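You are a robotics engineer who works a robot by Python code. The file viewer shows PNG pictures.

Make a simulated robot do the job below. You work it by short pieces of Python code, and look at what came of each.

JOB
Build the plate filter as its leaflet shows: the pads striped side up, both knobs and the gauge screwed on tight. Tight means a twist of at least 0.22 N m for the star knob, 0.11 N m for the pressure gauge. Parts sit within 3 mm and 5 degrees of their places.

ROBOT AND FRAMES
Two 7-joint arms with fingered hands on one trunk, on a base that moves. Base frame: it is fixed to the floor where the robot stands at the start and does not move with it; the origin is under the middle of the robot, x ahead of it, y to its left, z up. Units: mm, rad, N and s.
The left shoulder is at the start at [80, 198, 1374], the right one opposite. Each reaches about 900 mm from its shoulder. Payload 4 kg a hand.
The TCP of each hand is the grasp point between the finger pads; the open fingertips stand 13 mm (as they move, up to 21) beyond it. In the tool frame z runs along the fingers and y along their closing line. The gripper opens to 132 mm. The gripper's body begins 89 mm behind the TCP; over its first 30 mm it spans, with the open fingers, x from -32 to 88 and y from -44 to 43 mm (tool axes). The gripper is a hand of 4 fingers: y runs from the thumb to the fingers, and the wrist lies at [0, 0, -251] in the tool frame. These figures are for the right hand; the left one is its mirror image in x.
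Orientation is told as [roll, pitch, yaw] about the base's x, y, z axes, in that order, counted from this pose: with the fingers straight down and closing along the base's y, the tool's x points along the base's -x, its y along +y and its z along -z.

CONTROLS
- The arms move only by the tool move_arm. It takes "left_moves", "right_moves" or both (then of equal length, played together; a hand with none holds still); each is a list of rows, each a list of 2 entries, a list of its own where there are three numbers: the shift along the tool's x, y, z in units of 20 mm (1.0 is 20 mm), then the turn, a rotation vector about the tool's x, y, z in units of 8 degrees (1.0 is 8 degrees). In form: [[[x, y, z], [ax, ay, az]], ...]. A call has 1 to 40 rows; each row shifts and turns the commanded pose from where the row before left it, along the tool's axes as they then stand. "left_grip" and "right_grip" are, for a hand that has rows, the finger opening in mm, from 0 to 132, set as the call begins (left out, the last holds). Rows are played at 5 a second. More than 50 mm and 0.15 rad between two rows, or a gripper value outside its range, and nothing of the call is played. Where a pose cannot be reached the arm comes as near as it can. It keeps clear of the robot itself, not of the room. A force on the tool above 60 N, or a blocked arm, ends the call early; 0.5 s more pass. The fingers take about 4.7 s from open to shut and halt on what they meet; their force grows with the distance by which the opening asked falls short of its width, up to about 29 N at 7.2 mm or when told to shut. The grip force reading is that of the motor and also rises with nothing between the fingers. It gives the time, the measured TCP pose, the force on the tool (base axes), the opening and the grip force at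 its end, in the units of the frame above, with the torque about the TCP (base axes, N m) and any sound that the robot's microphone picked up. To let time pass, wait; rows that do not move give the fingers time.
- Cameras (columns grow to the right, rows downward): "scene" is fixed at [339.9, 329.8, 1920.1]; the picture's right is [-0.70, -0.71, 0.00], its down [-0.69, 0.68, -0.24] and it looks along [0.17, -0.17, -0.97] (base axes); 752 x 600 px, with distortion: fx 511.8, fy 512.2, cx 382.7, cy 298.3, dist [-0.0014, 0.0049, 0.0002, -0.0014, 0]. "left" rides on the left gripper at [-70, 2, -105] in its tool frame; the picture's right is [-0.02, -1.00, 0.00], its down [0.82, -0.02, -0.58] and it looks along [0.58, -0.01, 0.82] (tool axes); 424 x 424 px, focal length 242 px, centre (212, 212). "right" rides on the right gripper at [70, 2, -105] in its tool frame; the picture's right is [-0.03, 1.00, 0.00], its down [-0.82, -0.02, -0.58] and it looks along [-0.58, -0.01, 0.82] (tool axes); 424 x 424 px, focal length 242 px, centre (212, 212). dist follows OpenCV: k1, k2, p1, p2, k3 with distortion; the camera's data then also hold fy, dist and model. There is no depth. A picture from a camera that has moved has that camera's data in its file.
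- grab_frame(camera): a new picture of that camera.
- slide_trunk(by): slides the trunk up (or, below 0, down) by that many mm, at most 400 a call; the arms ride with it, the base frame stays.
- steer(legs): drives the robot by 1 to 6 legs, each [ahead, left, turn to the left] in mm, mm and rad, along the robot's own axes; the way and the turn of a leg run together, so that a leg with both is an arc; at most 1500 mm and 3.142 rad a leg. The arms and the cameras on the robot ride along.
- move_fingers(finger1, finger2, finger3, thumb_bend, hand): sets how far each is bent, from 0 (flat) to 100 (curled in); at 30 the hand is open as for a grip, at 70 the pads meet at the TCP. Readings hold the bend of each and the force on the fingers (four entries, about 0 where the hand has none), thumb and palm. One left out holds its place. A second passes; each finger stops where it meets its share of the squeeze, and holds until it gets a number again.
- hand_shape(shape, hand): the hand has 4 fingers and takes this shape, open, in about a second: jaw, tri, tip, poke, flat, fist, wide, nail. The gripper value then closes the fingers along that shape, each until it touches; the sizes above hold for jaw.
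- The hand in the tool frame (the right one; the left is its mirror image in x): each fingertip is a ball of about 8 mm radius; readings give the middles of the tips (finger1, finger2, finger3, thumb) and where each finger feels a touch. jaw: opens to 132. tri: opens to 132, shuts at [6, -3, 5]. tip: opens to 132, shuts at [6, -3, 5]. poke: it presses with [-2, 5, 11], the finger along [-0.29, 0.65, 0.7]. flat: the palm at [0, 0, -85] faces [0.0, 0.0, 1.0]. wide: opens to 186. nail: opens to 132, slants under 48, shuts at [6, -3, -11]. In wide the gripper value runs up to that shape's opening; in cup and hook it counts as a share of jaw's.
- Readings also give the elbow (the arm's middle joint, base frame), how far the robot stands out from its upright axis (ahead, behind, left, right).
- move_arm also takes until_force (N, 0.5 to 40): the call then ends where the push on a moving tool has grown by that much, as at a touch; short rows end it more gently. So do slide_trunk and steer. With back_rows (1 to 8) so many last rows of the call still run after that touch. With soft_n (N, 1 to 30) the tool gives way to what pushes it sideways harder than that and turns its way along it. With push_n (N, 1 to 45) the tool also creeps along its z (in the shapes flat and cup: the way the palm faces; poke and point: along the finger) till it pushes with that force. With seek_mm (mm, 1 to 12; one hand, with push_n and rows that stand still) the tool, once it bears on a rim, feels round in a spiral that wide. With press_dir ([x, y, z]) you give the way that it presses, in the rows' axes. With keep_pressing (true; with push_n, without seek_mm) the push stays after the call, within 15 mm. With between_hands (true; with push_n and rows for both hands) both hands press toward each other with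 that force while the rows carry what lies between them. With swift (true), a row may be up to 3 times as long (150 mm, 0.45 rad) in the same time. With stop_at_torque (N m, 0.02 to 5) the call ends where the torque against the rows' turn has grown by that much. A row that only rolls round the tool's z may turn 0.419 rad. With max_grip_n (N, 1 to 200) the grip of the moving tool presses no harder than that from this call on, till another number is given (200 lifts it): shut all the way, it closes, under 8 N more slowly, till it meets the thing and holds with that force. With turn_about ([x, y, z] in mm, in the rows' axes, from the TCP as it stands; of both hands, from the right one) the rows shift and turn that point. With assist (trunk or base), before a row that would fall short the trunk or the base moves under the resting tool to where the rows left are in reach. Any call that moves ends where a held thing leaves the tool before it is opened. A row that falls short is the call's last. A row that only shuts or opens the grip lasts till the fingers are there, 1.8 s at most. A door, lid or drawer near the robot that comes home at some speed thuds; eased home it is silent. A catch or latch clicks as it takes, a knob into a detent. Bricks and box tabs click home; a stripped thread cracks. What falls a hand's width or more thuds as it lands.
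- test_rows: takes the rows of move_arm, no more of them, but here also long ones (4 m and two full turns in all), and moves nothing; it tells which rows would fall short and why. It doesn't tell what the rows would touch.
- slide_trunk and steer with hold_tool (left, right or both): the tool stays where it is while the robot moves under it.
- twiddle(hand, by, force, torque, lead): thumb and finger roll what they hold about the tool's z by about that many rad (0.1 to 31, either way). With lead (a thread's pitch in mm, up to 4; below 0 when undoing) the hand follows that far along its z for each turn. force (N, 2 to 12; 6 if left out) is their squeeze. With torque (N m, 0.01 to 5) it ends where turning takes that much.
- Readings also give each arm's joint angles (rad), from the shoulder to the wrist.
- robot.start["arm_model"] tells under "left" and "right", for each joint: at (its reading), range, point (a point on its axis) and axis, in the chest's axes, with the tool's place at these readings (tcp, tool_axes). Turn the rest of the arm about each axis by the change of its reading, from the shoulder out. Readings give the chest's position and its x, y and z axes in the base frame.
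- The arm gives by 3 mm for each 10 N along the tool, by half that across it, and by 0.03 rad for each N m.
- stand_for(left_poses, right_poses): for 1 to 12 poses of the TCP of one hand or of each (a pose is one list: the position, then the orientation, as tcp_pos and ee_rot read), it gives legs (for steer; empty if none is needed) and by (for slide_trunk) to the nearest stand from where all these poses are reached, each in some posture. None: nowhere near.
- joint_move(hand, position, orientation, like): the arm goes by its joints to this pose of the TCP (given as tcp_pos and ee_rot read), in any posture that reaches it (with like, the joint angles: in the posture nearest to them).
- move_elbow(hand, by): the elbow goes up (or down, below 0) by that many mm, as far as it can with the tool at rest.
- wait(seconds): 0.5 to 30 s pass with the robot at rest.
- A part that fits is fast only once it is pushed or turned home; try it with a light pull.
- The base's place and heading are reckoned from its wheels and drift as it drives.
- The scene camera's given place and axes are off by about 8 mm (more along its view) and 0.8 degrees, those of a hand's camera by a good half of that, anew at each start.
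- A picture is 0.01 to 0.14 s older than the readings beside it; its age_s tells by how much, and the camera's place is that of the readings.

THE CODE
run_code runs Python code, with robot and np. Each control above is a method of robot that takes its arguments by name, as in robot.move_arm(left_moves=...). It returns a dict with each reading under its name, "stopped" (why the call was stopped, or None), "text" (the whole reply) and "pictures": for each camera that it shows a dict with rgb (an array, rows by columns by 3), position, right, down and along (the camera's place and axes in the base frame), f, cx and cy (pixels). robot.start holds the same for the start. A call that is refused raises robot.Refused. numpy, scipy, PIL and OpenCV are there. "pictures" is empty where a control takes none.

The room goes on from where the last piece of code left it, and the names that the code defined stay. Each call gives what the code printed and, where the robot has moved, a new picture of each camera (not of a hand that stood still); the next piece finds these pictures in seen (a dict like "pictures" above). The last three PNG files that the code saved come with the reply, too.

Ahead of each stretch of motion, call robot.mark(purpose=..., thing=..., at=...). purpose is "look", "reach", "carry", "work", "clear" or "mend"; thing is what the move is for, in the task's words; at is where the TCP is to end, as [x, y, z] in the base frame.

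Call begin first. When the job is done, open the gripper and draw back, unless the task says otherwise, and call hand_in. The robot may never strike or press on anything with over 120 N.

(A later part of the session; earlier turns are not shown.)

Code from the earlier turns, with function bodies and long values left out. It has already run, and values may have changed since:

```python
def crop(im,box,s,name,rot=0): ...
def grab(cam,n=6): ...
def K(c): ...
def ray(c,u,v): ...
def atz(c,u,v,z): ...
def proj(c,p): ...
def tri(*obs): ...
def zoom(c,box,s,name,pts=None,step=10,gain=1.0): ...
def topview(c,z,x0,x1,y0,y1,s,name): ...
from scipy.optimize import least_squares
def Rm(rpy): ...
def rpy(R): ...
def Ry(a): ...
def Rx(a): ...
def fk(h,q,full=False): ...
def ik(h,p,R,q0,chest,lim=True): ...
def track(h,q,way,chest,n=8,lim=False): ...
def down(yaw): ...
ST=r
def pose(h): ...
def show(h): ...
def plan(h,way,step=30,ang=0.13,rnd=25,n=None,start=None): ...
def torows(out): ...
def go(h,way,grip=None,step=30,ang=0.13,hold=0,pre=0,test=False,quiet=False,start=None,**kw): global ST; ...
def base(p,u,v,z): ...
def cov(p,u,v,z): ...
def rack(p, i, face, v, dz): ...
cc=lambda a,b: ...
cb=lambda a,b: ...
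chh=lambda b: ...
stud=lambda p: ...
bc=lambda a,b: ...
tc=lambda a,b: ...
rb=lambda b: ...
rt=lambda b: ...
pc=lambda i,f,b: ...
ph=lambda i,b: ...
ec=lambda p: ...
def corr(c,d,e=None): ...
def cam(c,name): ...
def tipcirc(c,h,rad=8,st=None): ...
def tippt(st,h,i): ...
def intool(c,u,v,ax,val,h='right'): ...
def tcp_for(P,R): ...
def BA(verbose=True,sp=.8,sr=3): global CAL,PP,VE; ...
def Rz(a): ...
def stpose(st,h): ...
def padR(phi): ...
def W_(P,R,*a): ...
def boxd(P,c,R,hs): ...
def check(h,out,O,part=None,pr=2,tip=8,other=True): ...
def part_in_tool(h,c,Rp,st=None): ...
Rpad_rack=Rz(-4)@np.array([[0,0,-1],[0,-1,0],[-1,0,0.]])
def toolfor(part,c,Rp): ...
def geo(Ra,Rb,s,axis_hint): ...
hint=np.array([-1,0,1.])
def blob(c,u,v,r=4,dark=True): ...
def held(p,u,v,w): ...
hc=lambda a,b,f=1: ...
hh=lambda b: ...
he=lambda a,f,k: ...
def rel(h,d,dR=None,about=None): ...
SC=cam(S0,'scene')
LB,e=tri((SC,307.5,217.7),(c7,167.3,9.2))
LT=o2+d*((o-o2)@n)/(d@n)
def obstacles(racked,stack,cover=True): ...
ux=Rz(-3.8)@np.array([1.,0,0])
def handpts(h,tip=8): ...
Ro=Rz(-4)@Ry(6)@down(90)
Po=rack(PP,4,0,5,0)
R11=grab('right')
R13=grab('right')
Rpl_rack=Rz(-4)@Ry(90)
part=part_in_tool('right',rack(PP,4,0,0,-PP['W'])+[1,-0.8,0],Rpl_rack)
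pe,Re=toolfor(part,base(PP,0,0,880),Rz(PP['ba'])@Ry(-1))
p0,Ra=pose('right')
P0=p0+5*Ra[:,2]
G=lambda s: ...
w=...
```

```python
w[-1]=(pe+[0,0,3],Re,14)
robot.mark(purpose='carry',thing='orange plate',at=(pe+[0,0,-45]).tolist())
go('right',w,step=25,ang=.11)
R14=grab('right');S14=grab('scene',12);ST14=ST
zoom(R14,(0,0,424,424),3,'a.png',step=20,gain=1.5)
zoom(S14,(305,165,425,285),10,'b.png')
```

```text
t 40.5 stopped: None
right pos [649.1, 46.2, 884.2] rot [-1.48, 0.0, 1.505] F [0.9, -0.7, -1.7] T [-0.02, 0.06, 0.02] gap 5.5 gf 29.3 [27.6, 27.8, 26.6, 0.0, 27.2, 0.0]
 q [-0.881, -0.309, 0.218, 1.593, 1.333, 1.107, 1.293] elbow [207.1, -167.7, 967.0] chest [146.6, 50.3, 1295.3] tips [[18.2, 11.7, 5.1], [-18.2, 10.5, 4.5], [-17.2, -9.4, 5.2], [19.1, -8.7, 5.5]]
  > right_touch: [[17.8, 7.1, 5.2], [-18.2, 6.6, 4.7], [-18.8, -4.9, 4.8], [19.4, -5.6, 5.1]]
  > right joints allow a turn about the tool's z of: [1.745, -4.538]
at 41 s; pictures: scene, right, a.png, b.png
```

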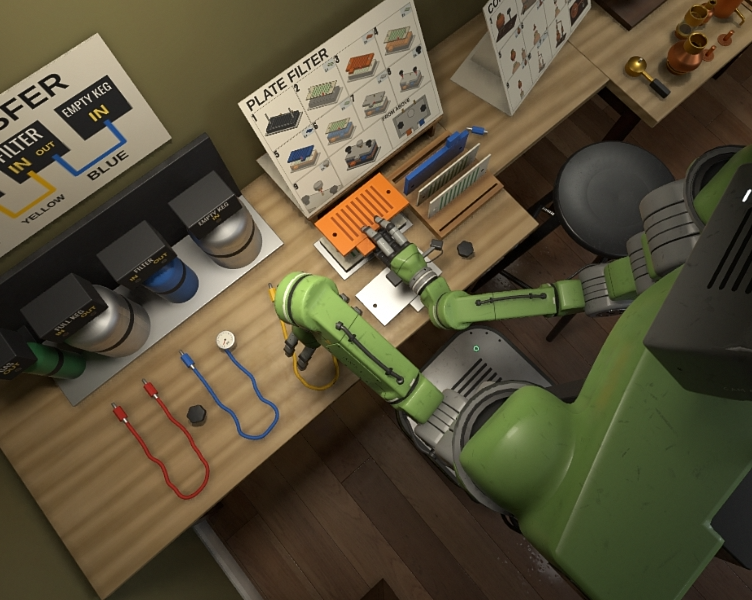

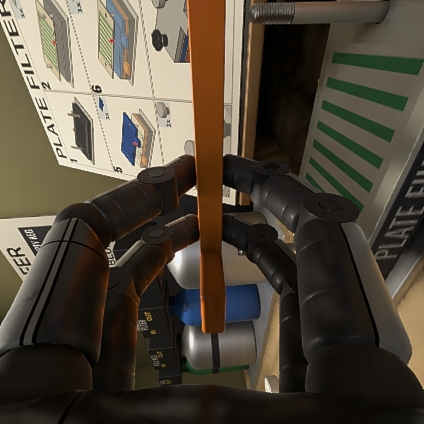

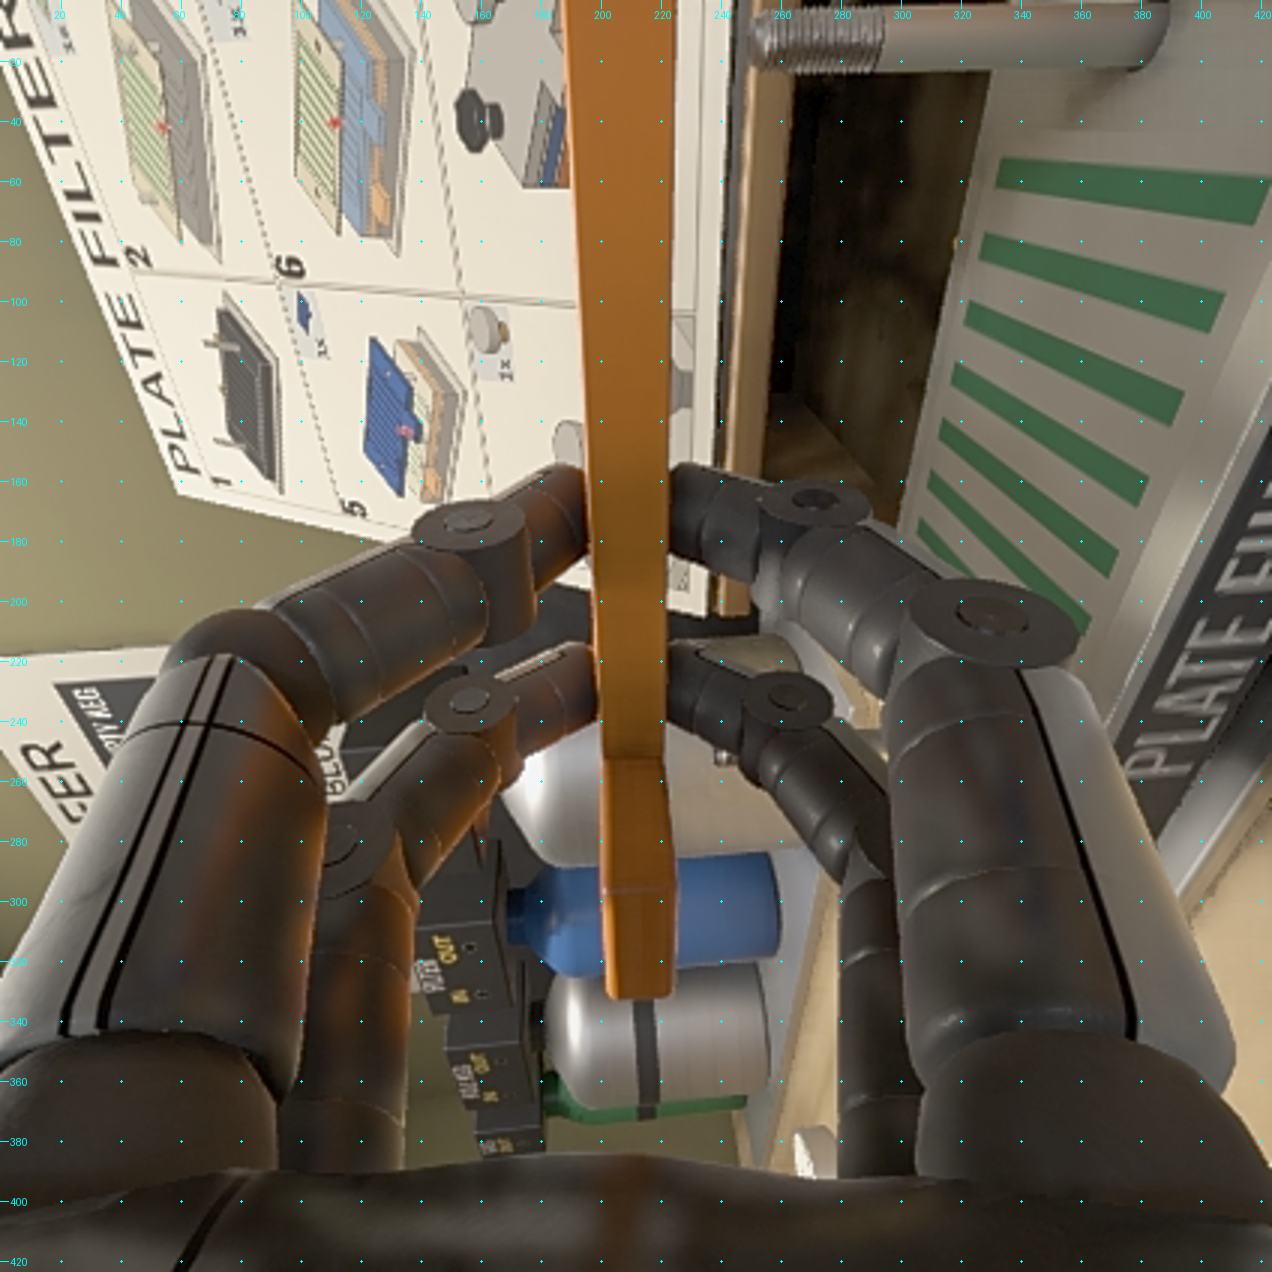

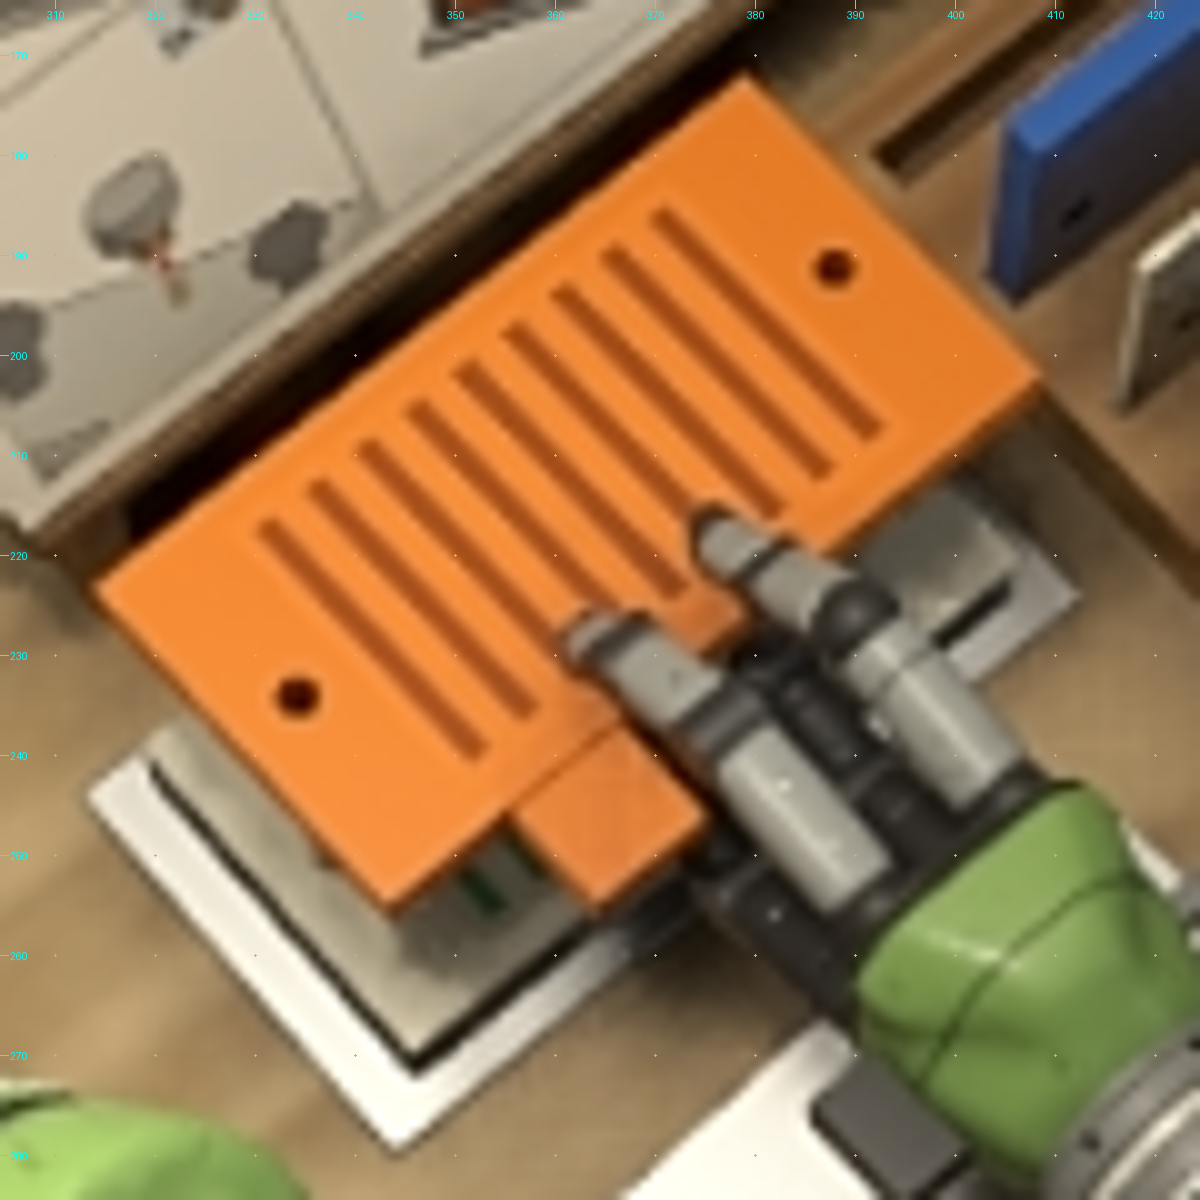

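```python
def edge(c,v,u0,u1,ch=None):
    a=c['rgb'][v-1:v+2].astype(float).mean(0);g=np.linalg.norm(np.diff(a,axis=0),axis=1)
    i=u0+np.argmax(g[u0:u1]);w=g[i-1:i+2];return round(float((w*np.arange(i-1,i+2)).sum()/w.sum()+.5),2)
def fitheld(hc_,h,sobs,hobs,wobs,x0):
    # sobs/hobs: (point in part frame, u, v, sigma); None in a point = free along that axis
    free=[(i,k) for i,o in enumerate(hobs) for k in range(3) if o[0][k] is None]
    x=np.r_[x0,np.zeros(6),np.zeros(len(free))]
    def T_(x): return x[:3],Rz(x[5])@Ry(x[4])@Rx(x[3])
    def f(x):
        t,R=T_(x);C=corr(hc_,CAL[h],x[6:12]);r=[]
        for o in sobs: r.append((proj(SC,R@o[0]+t)-o[1:3])/o[3])
        for i,o in enumerate(hobs):
            q=[x[12+free.index((i,k))] if o[0][k] is None else o[0][k] for k in range(3)]
            r.append((proj(C,R@q+t)-o[1:3])/o[3])
        for o in wobs: r.append((proj(C,o[0])-o[1:3])/o[3])
        return np.concatenate(r+[x[6:9]/1,x[9:12]/3,(x[:6]-x0)/[20,20,20,3,10,5]])
    s=least_squares(f,x);sd=np.sqrt(np.diag(np.linalg.inv(s.jac.T@s.jac)))
    t,R=T_(s.x);print('pose',s.x[:6],'sd',sd[:6],'view',s.x[6:12],'maxres',np.abs(s.fun).max().round(1))
    print('offset from rods',t[:2]-[PP['bx'],PP['by']],'yaw',round(s.x[5]-PP['ba'],2));return t,R
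Wd,Ln,Hh=PP['W'],PP['L'],PP['H']
e=[edge(R14,20,183,195),edge(R14,20,218,230),edge(R14,130,188,198),edge(R14,130,218,226),edge(R14,315,196,205),edge(R14,315,219,229)];print(e)
bl,br=blob(S14,334.3,234.2),blob(S14,387.8,191.4);print(bl,br)
t,Rp=fitheld(R14,'right',[((0,Hh,6),*bl,.15),((0,-Hh,6),*br,.15),((Wd,Ln,6),313.3,223.3,.35),((Wd,-Ln,6),379,171.5,.35),((-Wd,-Ln,6),408.7,202,.35),((-Wd,Ln,6),343.6,255.3,.35)],
 [((-Wd,None,0),(e[0]+e[1])/2,20,.4),((-Wd,None,0),(e[2]+e[3])/2,130,.4),((-Wd,None,0),210.4,240,.5),((-Wd-29.5,None,0),(e[4]+e[5])/2,315,.4)],
 [(rt(-1)(PP),252.5,13,.7),(rt(1)(PP),238.5,252,.6),(LB,234.7,204.7,.6),(LT,58.5,164.3,1.5)],[689,39,880,0,3,-4])
part=part_in_tool('right',t,Rp);print(part)
```

```text
[188.68, 224.81, 194.4, 223.37, 200.58, 224.7]
(np.float64(334.29), np.float64(234.26)) (np.float64(387.98), np.float64(191.41))
pose [690.04  37.99 882.32   0.81   2.45  -3.22] sd [0.28 0.28 0.67 0.2  0.56 0.16] view [-0.1  -1.37 -2.15  1.02 -3.7  -1.95] maxres 2.7
offset from rods [ 0.58 -0.83] yaw 0.59
(array([ 5.5 , -1.88, 41.39]), array([[-0.01, -1.  ,  0.01],
       [-0.05, -0.01, -1.  ],
       [ 1.  , -0.01, -0.05]]))
at 41 s; pictures: none, as the robot has not moved
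```

```python
go('right',[rel('right',[-0.4,0.8,-14],Rz(-.55)@Rx(-.5),t)],step=6)
R15=grab('right');S15=grab('scene',12);ST15=ST
def heldnow(h='right'):
    p,R=pose(h);return p+R@part[0],R@part[1]
def holecheck(S,th,h='right',r=4):
    t,Rp=heldnow(h);out=[]
    for b in(1,-1):
        q=t+Rp@[0,b*Hh,th/2];uv=blob(S,*proj(SC,q),r);m=atz(SC,*uv,q[2])-Rp[:,2]*th
        out.append(m-rt(b)(PP));print('hole',b,uv,'bottom minus tip',out[-1])
    return np.array(out)
holecheck(S15,12)
t,Rp=heldnow();c=cam(R15,'right');print(proj(c,[t+Rp@[0,b*Hh,-6] for b in(-1,1)]))
zoom(R15,(170,0,424,280),4,'a.png',gain=1.5)
```

```text
t 41.6 stopped: None
right pos [649.5, 47.5, 869.9] rot [-1.484, 0.004, 1.494] F [-0.3, 0.5, -1.5] T [0.0, 0.06, 0.03] gap 5.5 gf 29.2 [27.7, 27.8, 26.8, 0.0, 27.2, 0.0]
 q [-0.887, -0.278, 0.194, 1.543, 1.293, 1.121, 1.339] elbow [209.7, -167.3, 964.7] chest [146.6, 50.3, 1295.3] tips [[18.2, 11.7, 5.1], [-18.2, 10.5, 4.5], [-17.2, -9.4, 5.2], [19.1, -8.7, 5.5]]
  > right_touch: [[18.3, 7.1, 5.4], [-18.2, 7.8, 3.3], [-18.5, -4.7, 4.4], [17.8, -4.8, 5.1]]
  > right joints allow a turn about the tool's z of: [1.571, -4.538]
hole 1 (np.float64(334.27), np.float64(236.28)) bottom minus tip [ 1.22 -0.45  4.81]
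hole -1 (np.float64(387.68), np.float64(194.0)) bottom minus tip [ 1.57 -0.8   3.25]
[[215.59   6.03]
 [214.19 251.74]]
at 42 s; pictures: scene, right, a.png
```

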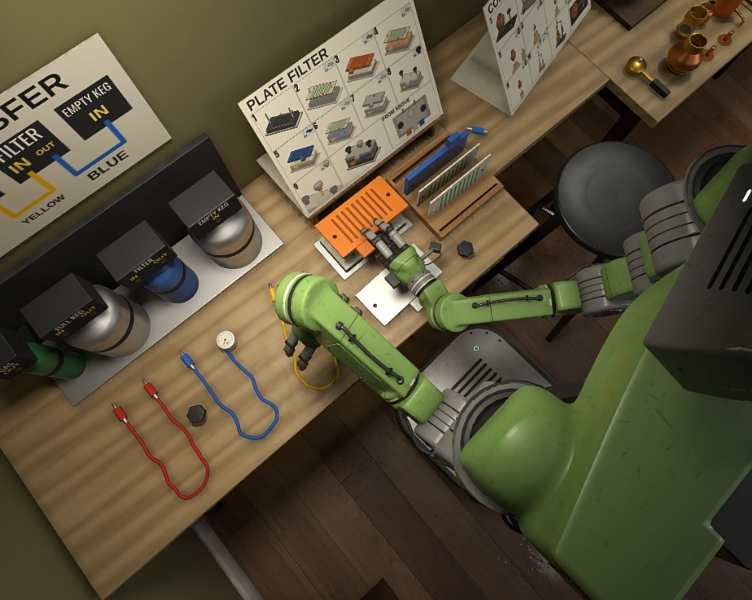

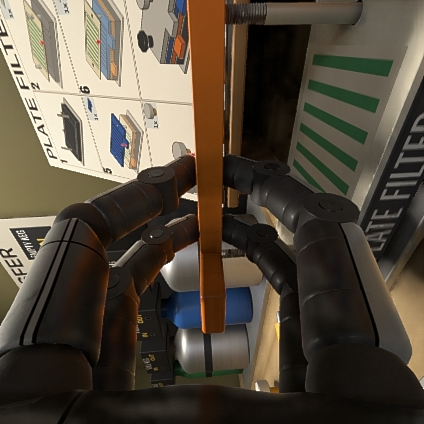

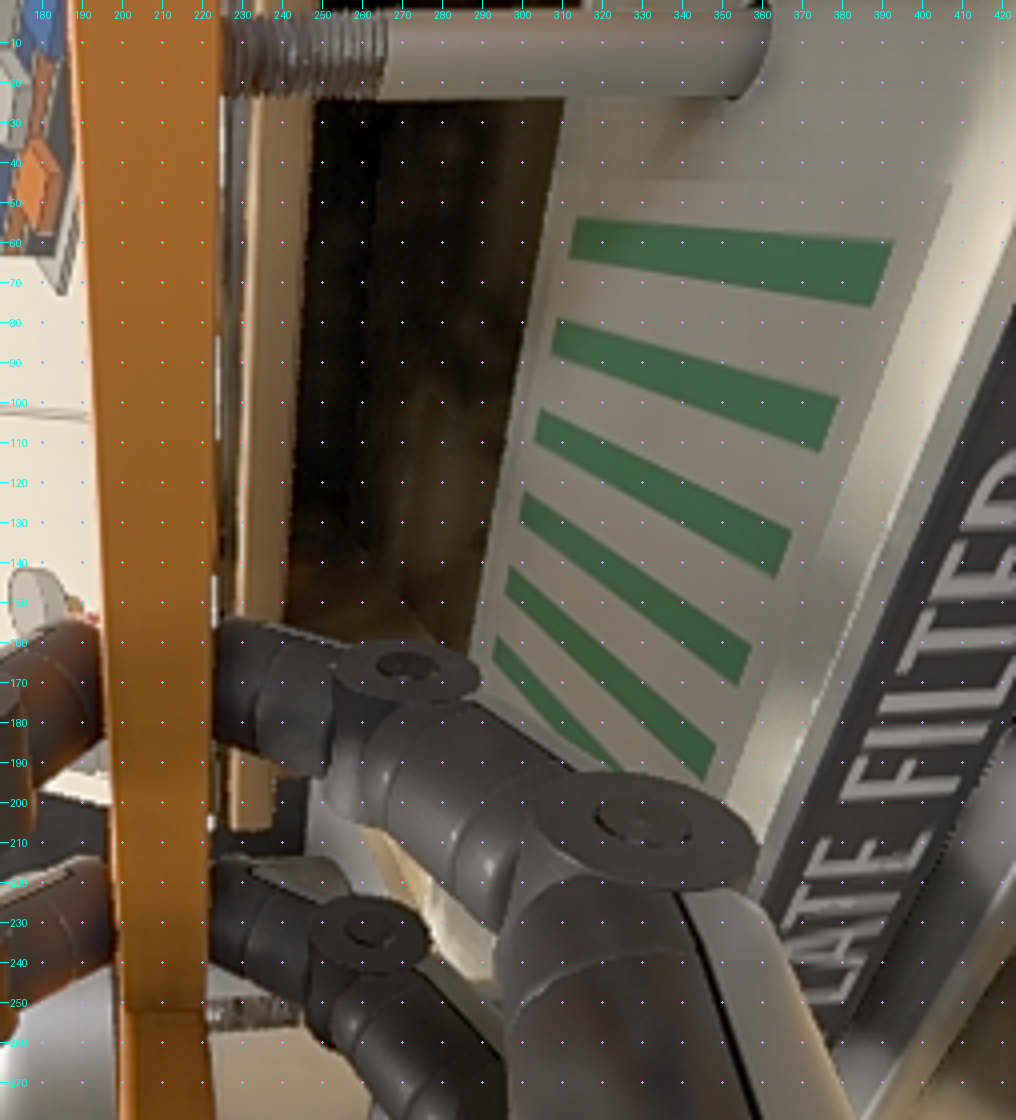

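```python
go('right',[rel('right',[-1.6,0.6,-1]),rel('right',[-1.7,0.6,-18])],step=3,until_force=3)
R16=grab('right');S16=grab('scene',12);ST16=ST
t,Rp=heldnow()
zoom(S16,(305,165,425,285),8,'b.png',pts=proj(SC,[base(PP,a*Wd,b*Ln,t[2]+6-a*2.1) for a in(1,-1) for b in(1,-1)]))
zoom(R16,(130,0,424,340),3,'a.png',gain=1.5)
```

```text
t 43.4 stopped: None
right pos [647.8, 47.4, 852.1] rot [-1.484, 0.004, 1.494] F [0.3, -0.2, -1.6] T [0.04, 0.09, 0.03] gap 5.5 gf 28.5 [27.7, 27.7, 26.8, 0.1, 27.3, 0.1]
 q [-0.895, -0.253, 0.164, 1.491, 1.251, 1.133, 1.405] elbow [210.2, -163.7, 962.2] chest [146.7, 50.4, 1295.3] tips [[18.2, 11.7, 5.1], [-18.2, 10.5, 4.5], [-17.2, -9.4, 5.2], [19.1, -8.7, 5.5]]
  > right_touch: [[17.4, 6.4, 5.4], [-18.3, 6.5, 4.1], [-18.0, -5.5, 5.2], [18.3, -4.3, 5.7]]
  > right joints allow a turn about the tool's z of: [1.571, -4.538]
at 43 s; pictures: scene, right, b.png, a.png
```

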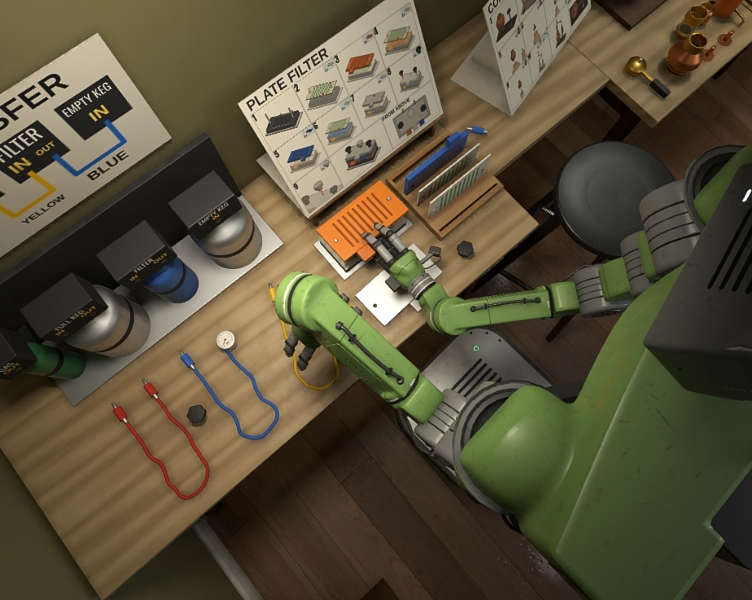

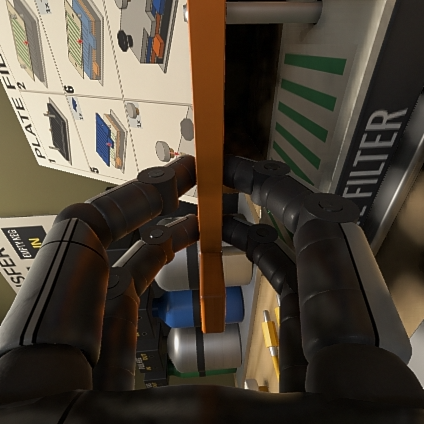

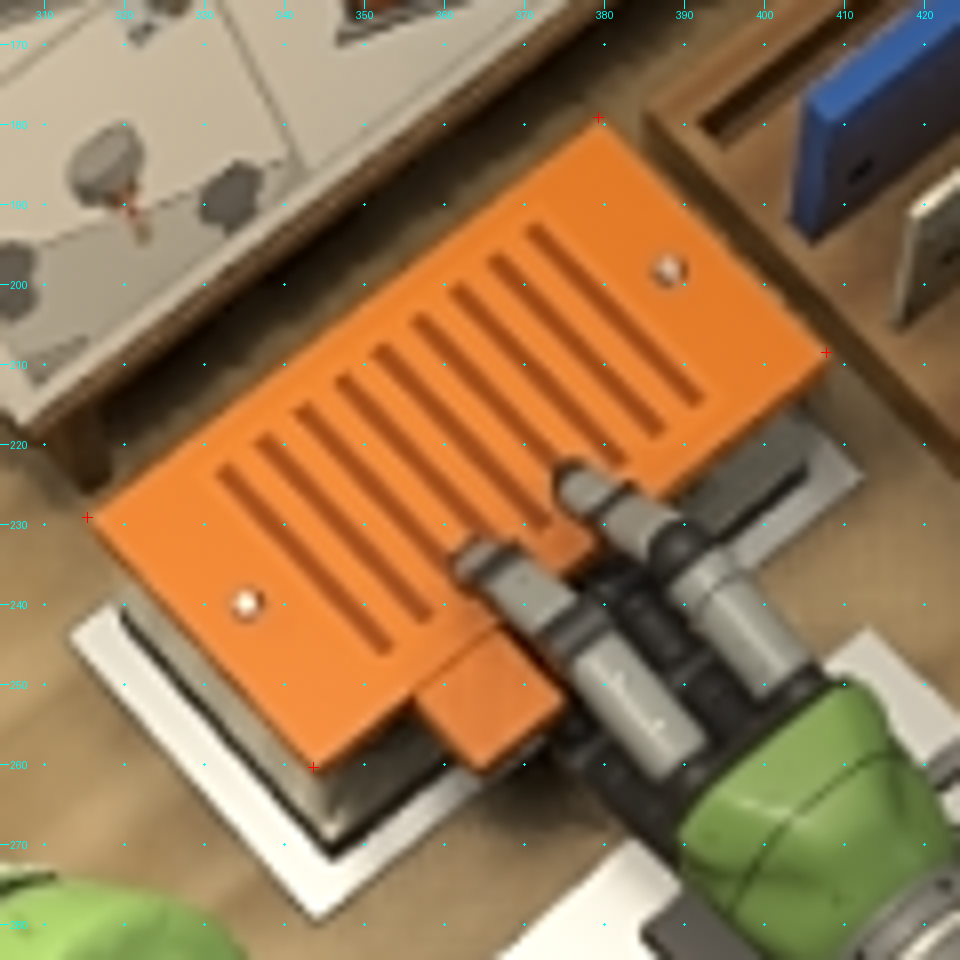

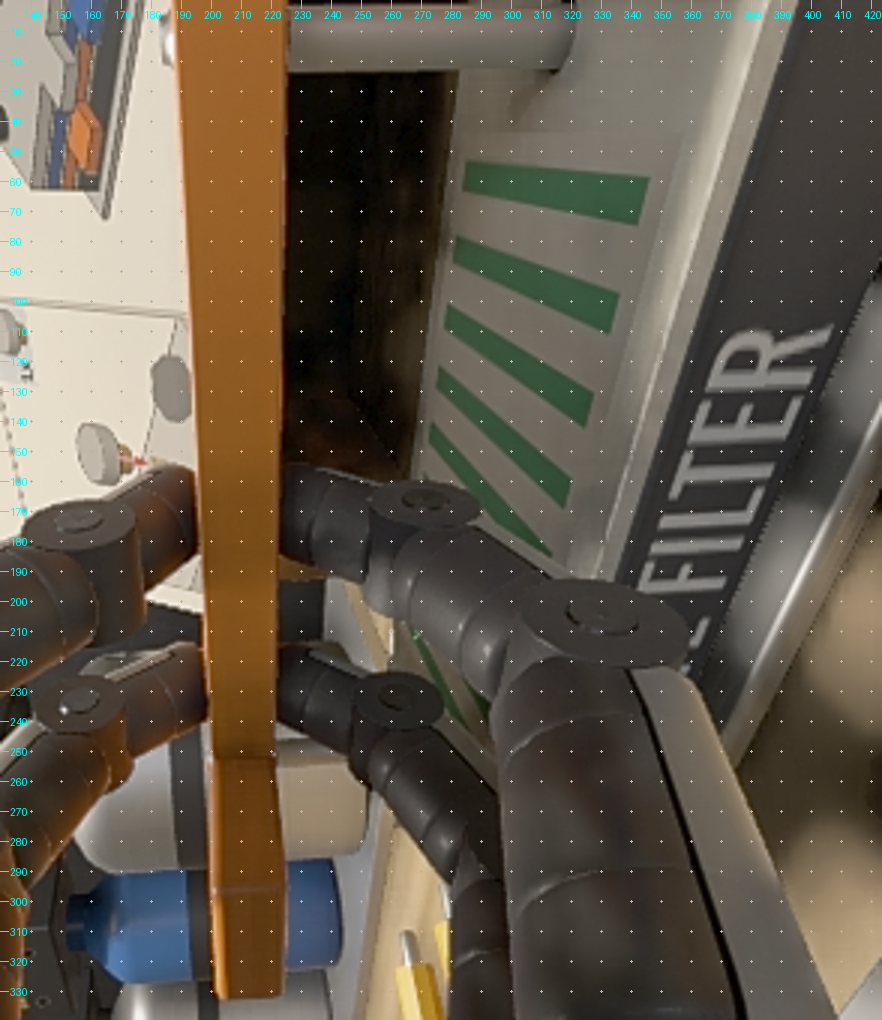

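```python
uy=Rz(-3.8)@np.array([0,1.,0])
def pitch(a): return Rz(-4)@Ry(a)@Rz(4)
d=np.array([0,0,-13.])
robot.mark(purpose='carry',thing='orange plate',at=rel('right',d)[0].tolist())
go('right',[rel('right',d)],step=4.5,quiet=True)
print(ST['right_wrist_force'])
d=np.array([0,0,-3.])
w=[rel('right',d)+(1,),rel('right',d-ux*16-uy*11+[0,0,-3],pitch(5))+(7,),rel('right',d-ux*30-uy*16,pitch(10))+(10,)]
check('right',plan('right',w),obstacles([1,2,3],794),tip=16)
robot.mark(purpose='clear',thing='orange plate',at=w[-1][0].tolist())
go('right',w,grip=16)
R17=grab('right');S17=grab('scene',12)
zoom(S17,(305,120,515,290),6,'b.png',pts=proj(SC,[base(PP,a*Wd,b*Ln,805.6) for a in(1,-1) for b in(1,-1)]+[rack(PP,i,0,b*Ln,0) for i in(1,2,3) for b in(1,-1)]))
```

```text
[0.7, 0.8, -1.8]
0 [647.  48. 839.]  hand:stack 7 [-0.89 -0.23  0.14  1.44  1.22  1.13  1.46] 0.0
1 [647.  48. 838.]  hand:stack 6 [-0.89 -0.22  0.14  1.44  1.22  1.13  1.46] 0.0
2 [647.  48. 837.]  hand:stack 5 [-0.89 -0.22  0.14  1.44  1.22  1.13  1.47] 0.0
3 [647.  47. 836.]  hand:stack 4 [-0.89 -0.22  0.14  1.44  1.22  1.13  1.47] 0.0
4 [643.  45. 835.]  hand:stack 6 [-0.9  -0.24  0.14  1.46  1.25  1.13  1.44] 0.0
5 [638.  42. 834.]  hand:stud 4 [-0.9  -0.27  0.16  1.49  1.3   1.13  1.4 ] 0.0
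6 [632.  39. 834.]  hand:stud 4 [-0.91 -0.3   0.17  1.52  1.35  1.14  1.36] 0.0
7 [625.  36. 834.]  hand:stud 4 [-0.92 -0.34  0.2   1.57  1.41  1.15  1.29] 0.0
8 [616.  34. 836.]  hand:stud 5 [-0.93 -0.38  0.23  1.62  1.5   1.17  1.2 ] 0.0
t 47.1 stopped: None
right pos [615.5, 34.2, 838.1] rot [-1.308, 0.01, 1.497] F [-0.1, -0.5, -0.2] T [-0.02, 0.05, -0.01] gap 16.1 gf 0.0 [0.0, 0.0, 0.1, 0.0, 0.0, 0.1]
 q [-0.932, -0.382, 0.232, 1.621, 1.496, 1.175, 1.19] elbow [191.6, -190.2, 968.0] chest [146.1, 50.0, 1295.3] tips [[18.3, 16.5, 4.8], [-18.4, 15.4, 4.7], [-18.3, -15.1, 4.9], [19.4, -14.2, 4.7]]
  > right joints allow a turn about the tool's z of: [1.745, -4.363]
at 47 s; pictures: scene, right, b.png
```

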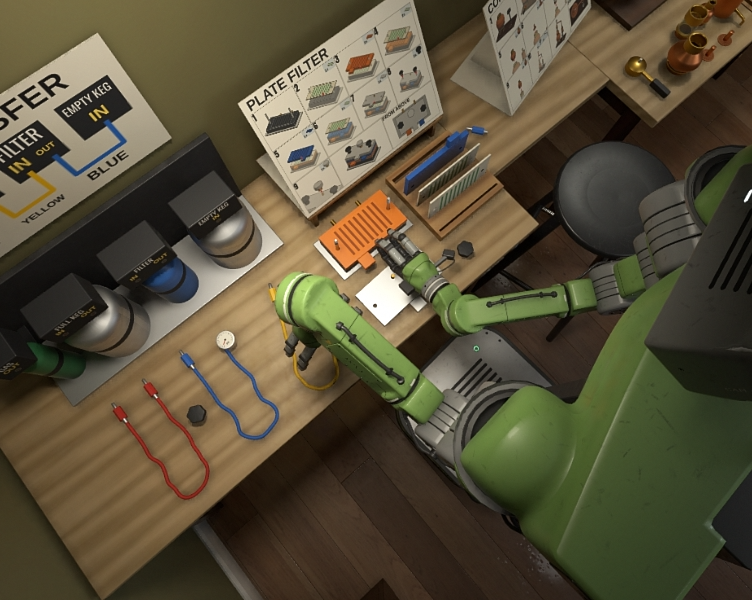

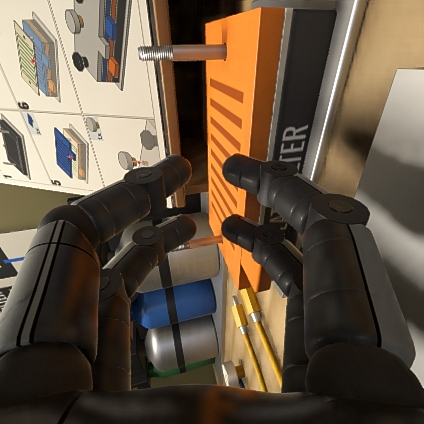

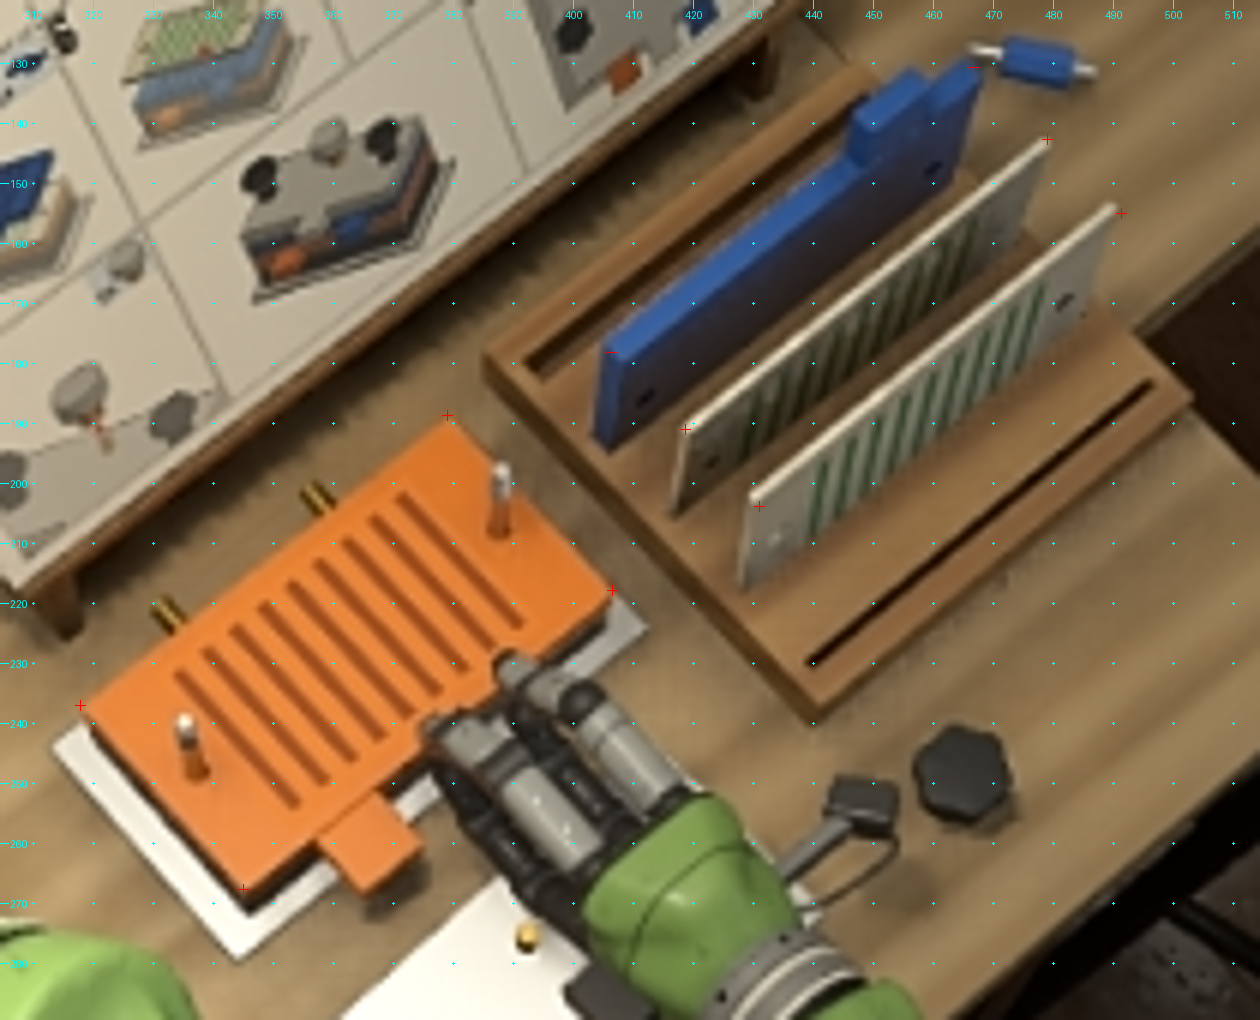

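```python
a,b=atz(SC,429.7,202,866),atz(SC,490.1,153.5,866);print(a,b,(a+b)/2,rack(PP,1,0,0,0))
Pt=(a+b)/2-ux*3.5
Rg=padR(11)
p0,Ra=pose('right')
G=lambda s:geo(Ra,Rg,s,np.array([0,1.,0]))
w=[W_((617,30,865),G(.1)),W_((610,-15,908),G(.4)),W_((603,-110,918),G(.78)),W_(Pt+[0,3,32],Rg),W_(Pt+[0,0,12],Rg,12)]
check('right',plan('right',w+[W_(Pt+[0,0,-15],Rg,14)]),obstacles([1,2,3],806),tip=16)
go('right',w,test=True)
```

```text
[608.65 -96.02 866.  ] [ 595.06 -283.81  866.  ] [ 601.85 -189.91  866.  ] [ 596.55 -188.8   866.08]
0 [616.  34. 838.]  hand:stud 7 [-0.93 -0.38  0.23  1.62  1.5   1.18  1.18] 0.0
1 [613.  28. 863.]  hand:stud 39 [-0.9  -0.46  0.34  1.75  1.71  1.23  0.92] 0.0
2 [610.  15. 882.]  hand:stack 59 [-0.83 -0.52  0.43  1.85  1.89  1.3   0.67] 0.0
3 [608.  -2. 898.]  hand:rack1 68 [-0.74 -0.57  0.53  1.92  2.05  1.42  0.42] 0.0
4 [606. -22. 910.]  hand:rack1 54 [-0.62 -0.6   0.62  1.96  2.16  1.57  0.18] 0.0
5 [604. -47. 915.]  hand:rack1 38 [-0.48 -0.61  0.71  1.96  2.26  1.72 -0.04] 0.0
6 [603. -75. 918.]  hand:rack1 33 [-0.34 -0.61  0.81  1.92  2.31  1.89 -0.26] 0.0
7 [ 601. -102.  921.]  hand:rack1 36 [-0.2  -0.6   0.92  1.83  2.31  2.08 -0.47] 0.0
8 [ 600. -129.  918.]  hand:rack1 35 [-0.09 -0.58  1.    1.73  2.3   2.21 -0.65] 0.0
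9 [ 599. -156.  911.]  hand:rack1 29 [ 0.01 -0.56  1.07  1.61  2.28  2.31 -0.8 ] 0.0
10 [ 598. -179.  903.]  hand:rack1 23 [ 0.09 -0.53  1.11  1.5   2.25  2.38 -0.91] 0.0
11 [ 597. -188.  893.]  hand:rack1 15 [ 0.12 -0.51  1.1   1.47  2.26  2.37 -0.93] 0.0
12 [ 597. -189.  882.]  hand:rack1 6 [ 0.12 -0.5   1.06  1.47  2.29  2.33 -0.91] 0.0
13 [ 597. -190.  869.]  hand:rack1 4 [ 0.12 -0.5   1.02  1.48  2.32  2.28 -0.88] 0.0
14 [ 597. -190.  856.]  hand:rack2 3 [ 0.12 -0.49  0.98  1.48  2.36  2.23 -0.84] 0.0
12 every row is in reach
right fingertips at the last pose, as now bent (base frame): [[581.0, -207.0, 872.0], [585.0, -171.0, 873.0], [614.0, -173.0, 878.0], [612.0, -210.0, 878.0]]
at 47 s; pictures: scene
```

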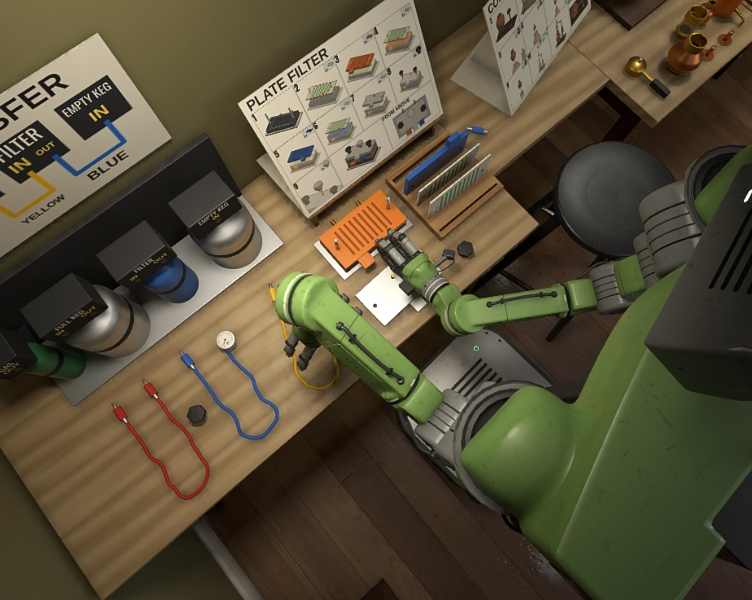

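```python
Rg=padR(9.5)
w=[W_((617,30,865),G(.1)),W_((610,-15,908),G(.4)),W_((603,-110,918),G(.78)),W_(Pt+[0,3,32],Rg),W_(Pt+[0,0,13],Rg,12)]
robot.mark(purpose='reach',thing='second pad',at=tcp_for(Pt+[0,0,-15],Rg).tolist())
go('right',w,quiet=True)
go('right',[W_(Pt+[0,0,5],Rg),W_(Pt+[0,0,-15],Rg)],step=5,until_force=5)
R18=grab('right');ST18=ST
```

```text
t 51.6 stopped: None
right pos [596.1, -185.7, 854.9] rot [-0.163, -0.003, 1.5] F [0.3, -0.7, -0.1] T [0.0, 0.0, 0.02] gap 16.2 gf 0.1 [0.1, 0.0, 0.1, 0.0, 0.0, 0.0]
 q [0.112, -0.464, 0.962, 1.485, 2.318, 2.29, -0.871] elbow [262.1, -149.0, 1014.4] chest [146.8, 49.8, 1295.3] tips [[18.3, 16.5, 4.8], [-18.0, 15.8, 5.1], [-17.9, -15.9, 5.2], [19.1, -15.3, 4.4]]
  > right joints allow a turn about the tool's z of: [4.014, -2.269]
at 52 s; pictures: scene, right
```

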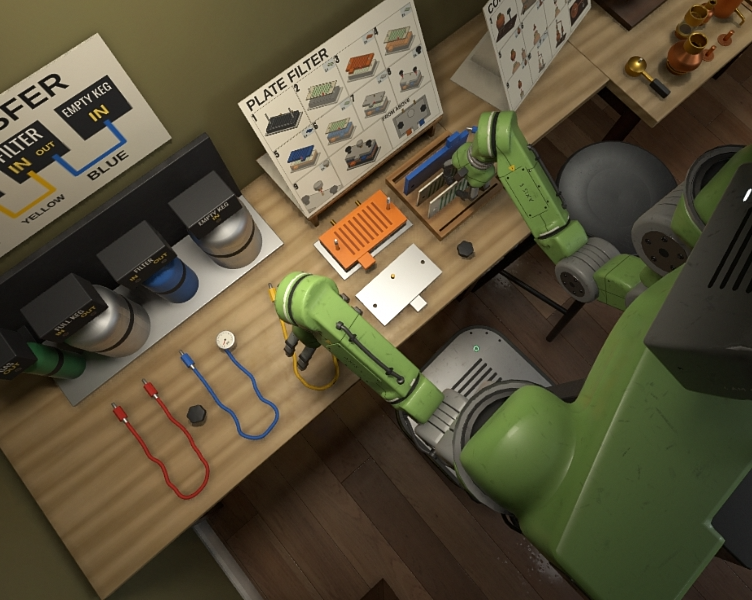

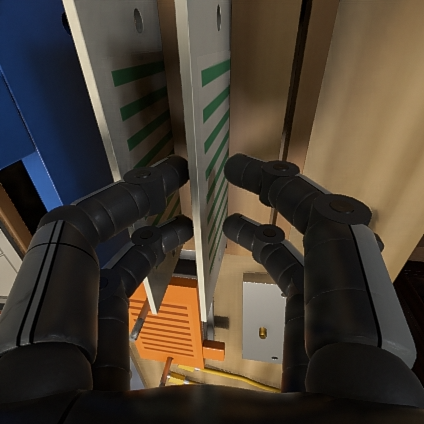

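```python
go('right',[rel('right',[0.5,-1.5,0])],grip=0,hold=4)
R19=grab('right');ST19=ST
p0,Ra=pose('right');P0=p0+5*Ra[:,2]
part0=part_in_tool('right',rack(PP,1,0,0,-Wd),Rpad_rack);print(part0)
def sag(part,tilt):  # the part turns about the pinch line till this lean is left
    cur=np.degrees(np.arctan2(part[1][1,0],part[1][2,0]));dR=Rx(cur-tilt);c=np.array([0,1,5.]);v=part[0]-c
    v=v-part[1][:,2]*(v@part[1][:,2]);return c+dR@v,dR@part[1]
part=sag(part0,3.6);part=(part[0]+[-1.5,0,0],part[1]);print(part)
pe,Re=toolfor(part,base(PP,0,0,873),Rz(PP['ba'])@Ry(3))
G=lambda s:geo(Ra,Re,s,hint)
w=[W_(P0+[0,0,29],Ra,12),W_((590,-178,932),G(.04)),W_((590,-125,987),G(.25)),W_((605,-45,1000),G(.5)),W_((635,12,963),G(.75)),W_((653,38,900),G(.96)),(pe,Re,10)]
check('right',plan('right',w),obstacles([2,3],806),part)
go('right',w,test=True)
```

```text
t 53.1 stopped: None
right pos [596.5, -187.8, 855.4] rot [-0.159, -0.003, 1.5] F [-0.6, -0.8, 0.2] T [0.02, 0.12, 0.03] gap 1.3 gf 29.8 [26.7, 26.4, 24.5, 0.1, 26.9, 0.0]
 q [0.117, -0.461, 0.965, 1.478, 2.314, 2.295, -0.88] elbow [263.2, -152.2, 1016.0] chest [146.4, 49.8, 1295.3] tips [[17.0, 5.7, 4.1], [-17.7, 6.2, 4.2], [-17.4, -7.9, 3.5], [19.1, -8.4, 3.9]]
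  > right_mean force: [-0.56, 0.13, 0.4]
  > right_touch: [[18.2, 1.7, 4.9], [-18.6, 0.7, 5.2], [-18.3, -3.3, 3.6], [19.3, -3.9, 4.4]]
  > right joints allow a turn about the tool's z of: [4.014, -2.269]
(array([ 1.11,  6.01, 38.19]), array([[ 0.  ,  1.  ,  0.  ],
       [ 0.16, -0.  ,  0.99],
       [ 0.99, -0.  , -0.16]]))
(array([-0.39,  3.11, 38.5 ]), array([[ 0.  ,  1.  ,  0.  ],
       [ 0.06, -0.  ,  1.  ],
       [ 1.  , -0.  , -0.06]]))
0 [ 596. -188.  855.]  hand:rack2 9 part:rack -9 [ 0.12 -0.45  0.96  1.47  2.31  2.3  -0.88] 0.0
1 [ 596. -188.  867.]  hand:rack2 14 part:rack -7 [ 0.12 -0.46  1.    1.46  2.28  2.34 -0.91] 0.0
2 [ 596. -188.  879.]  hand:rack2 22 part:rack 5 [ 0.11 -0.47  1.05  1.46  2.25  2.39 -0.94] 0.0
3 [ 594. -185.  899.]  hand:rack2 37 part:rack 23 [ 0.09 -0.51  1.13  1.44  2.17  2.46 -1.  ] 0.0
4 [ 591. -179.  926.]  hand:rack2 59 part:rack2 29 [ 0.04 -0.57  1.27  1.4   2.06  2.53 -1.09] 0.0
5 [ 589. -171.  944.]  hand:rack2 75 part:rack2 24 [-0.03 -0.61  1.37  1.36  1.96  2.57 -1.16] 0.0
6 [ 589. -160.  954.]  hand:rack2 84 part:rack2 28 [-0.12 -0.64  1.44  1.32  1.86  2.57 -1.21] 0.0
7 [ 589. -150.  965.]  hand:rack2 93 part:rack2 36 [-0.21 -0.67  1.5   1.27  1.77  2.56 -1.25] 0.0
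8 [ 589. -139.  975.]  hand:rack2 101 part:rack2 43 [-0.3  -0.69  1.55  1.23  1.68  2.56 -1.3 ] 0.0
9 [ 589. -129.  985.]  hand:rack2 110 part:rack2 51 [-0.38 -0.71  1.6   1.18  1.59  2.55 -1.35] 0.0
10 [ 590. -117.  992.]  hand:rack2 115 part:rack2 55 [-0.46 -0.71  1.63  1.13  1.52  2.53 -1.38] 0.0
11 [ 592. -104.  994.]  hand:rack2 116 part:rack2 56 [-0.54 -0.7   1.63  1.09  1.46  2.5  -1.41] 0.0
12 [594. -91. 996.]  hand:other 116 part:rack2 56 [-0.61 -0.69  1.63  1.04  1.41  2.47 -1.43] 0.0
13 [596. -78. 998.]  hand:other 97 part:rack2 57 [-0.67 -0.67  1.62  1.    1.36  2.43 -1.46] 0.0
14 [598. -65. 999.]  hand:other 83 part:rack2 57 [-0.73 -0.66  1.61  0.96  1.32  2.4  -1.49] 0.0
15 [ 601.  -52. 1001.]  hand:other 73 part:rack2 57 [-0.79 -0.65  1.6   0.92  1.29  2.36 -1.52] 0.0
16 [ 604.  -40. 1001.]  hand:other 69 part:rack2 56 [-0.84 -0.63  1.58  0.89  1.26  2.3  -1.54] 0.0
17 [608. -31. 995.]  hand:other 65 part:rack2 49 [-0.87 -0.63  1.54  0.87  1.26  2.23 -1.55] 0.0
18 [612. -22. 989.]  hand:other 66 part:rack2 42 [-0.9  -0.63  1.51  0.86  1.25  2.15 -1.55] 0.0
19 [617. -13. 983.]  hand:other 62 part:rack2 35 [-0.92 -0.63  1.48  0.84  1.25  2.07 -1.56] 0.0
20 [622.  -4. 977.]  hand:other 58 part:rack2 29 [-0.94 -0.63  1.45  0.83  1.25  1.99 -1.57] 0.0
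21 [626.   5. 971.]  hand:other 56 part:rack2 28 [-0.96 -0.64  1.43  0.82  1.25  1.9  -1.58] 0.0
22 [630.  13. 963.]  hand:other 56 part:rack2 30 [-0.97 -0.65  1.4   0.81  1.25  1.81 -1.59] 0.0
23 [634.  19. 952.]  hand:other 57 part:rack3 33 [-0.97 -0.67  1.38  0.81  1.26  1.7  -1.59] 0.0
24 [637.  24. 940.]  hand:other 49 part:rack3 28 [-0.96 -0.7   1.35  0.8   1.25  1.6  -1.58] 0.0
25 [641.  28. 928.]  hand:other 44 part:rack3 28 [-0.95 -0.72  1.33  0.79  1.25  1.48 -1.58] 0.0
26 [644.  33. 916.]  hand:other 47 part:rack3 33 [-0.94 -0.74  1.31  0.79  1.24  1.37 -1.57] 0.0
27 [647.  37. 904.]  hand:other 55 part:rod-1 33 [-0.91 -0.76  1.29  0.78  1.22  1.26 -1.57] 0.0
28 [649.  40. 894.]  hand:stack 52 part:rod-1 27 [-0.89 -0.76  1.27  0.77  1.2   1.18 -1.56] 0.0
29 [650.  41. 884.]  hand:stack 43 part:rod-1 20 [-0.88 -0.75  1.25  0.76  1.19  1.14 -1.54] 0.0
30 [651.  42. 874.]  hand:stack 34 part:rod1 13 [-0.86 -0.74  1.22  0.74  1.16  1.09 -1.52] 0.0
30 every row is in reach
right fingertips at the last pose, as now bent (base frame): [[658.0, 58.0, 879.0], [656.0, 22.0, 879.0], [654.0, 23.0, 865.0], [657.0, 59.0, 865.0]]
at 53 s; pictures: scene, right
```

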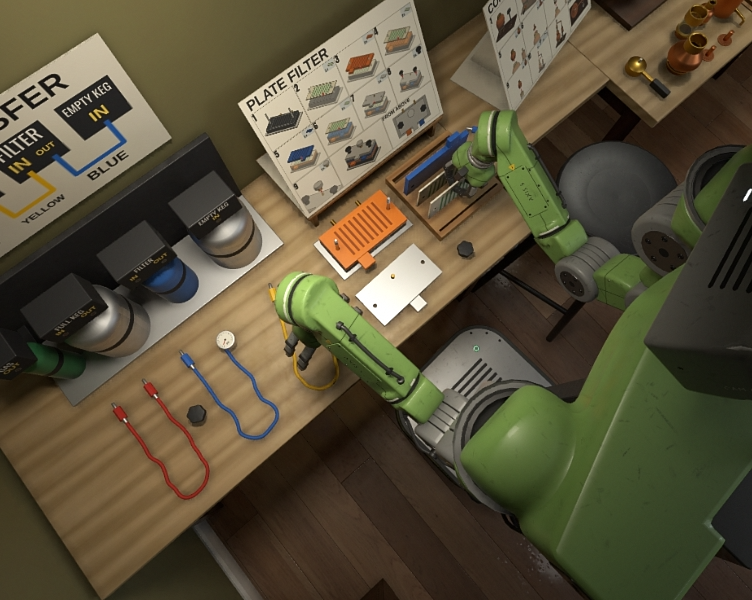

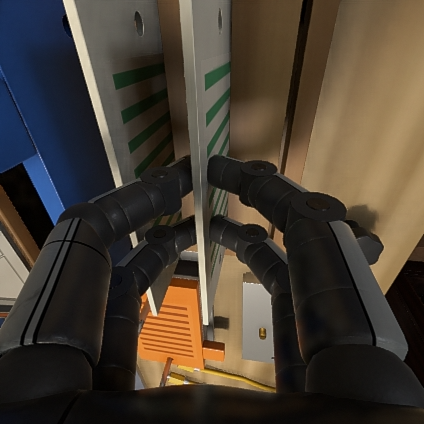

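```python
robot.mark(purpose='carry',thing='second pad',at=(pe+[0,0,-28]).tolist())
go('right',w,hold=1)
R20=grab('right');S20=grab('scene',12);ST20=ST
holecheck(S20,3.8)
zoom(R20,(0,0,424,424),3,'a.png',step=20,gain=1.3)
zoom(S20,(305,165,425,285),10,'b.png')
```

```text
t 59.5 stopped: None
right pos [653.5, 42.4, 872.7] rot [1.465, 0.001, -1.642] F [-0.1, 0.3, -0.1] T [0.0, 0.02, -0.01] gap 2.0 gf 29.0 [28.1, 26.5, 26.6, 0.0, 28.2, 0.0]
 q [-0.86, -0.689, 1.091, 0.874, 1.187, 1.091, -1.574] elbow [217.8, -153.1, 1023.3] chest [147.4, 50.4, 1293.6] tips [[17.0, 5.7, 4.1], [-17.7, 6.2, 4.2], [-18.0, -7.0, 3.6], [19.4, -7.6, 4.2]]
  > right_touch: [[18.3, 1.5, 4.8], [-18.2, 1.3, 4.6], [-18.3, -2.8, 3.4], [19.3, -1.7, 4.8]]
  > right joints allow a turn about the tool's z of: [4.712, -1.571]
hole 1 (np.float64(333.81), np.float64(236.19)) bottom minus tip [ 2.83 -0.3  11.65]
hole -1 (np.float64(387.48), np.float64(194.49)) bottom minus tip [ 1.27  0.29 11.63]
at 60 s; pictures: scene, right, a.png, b.png
```

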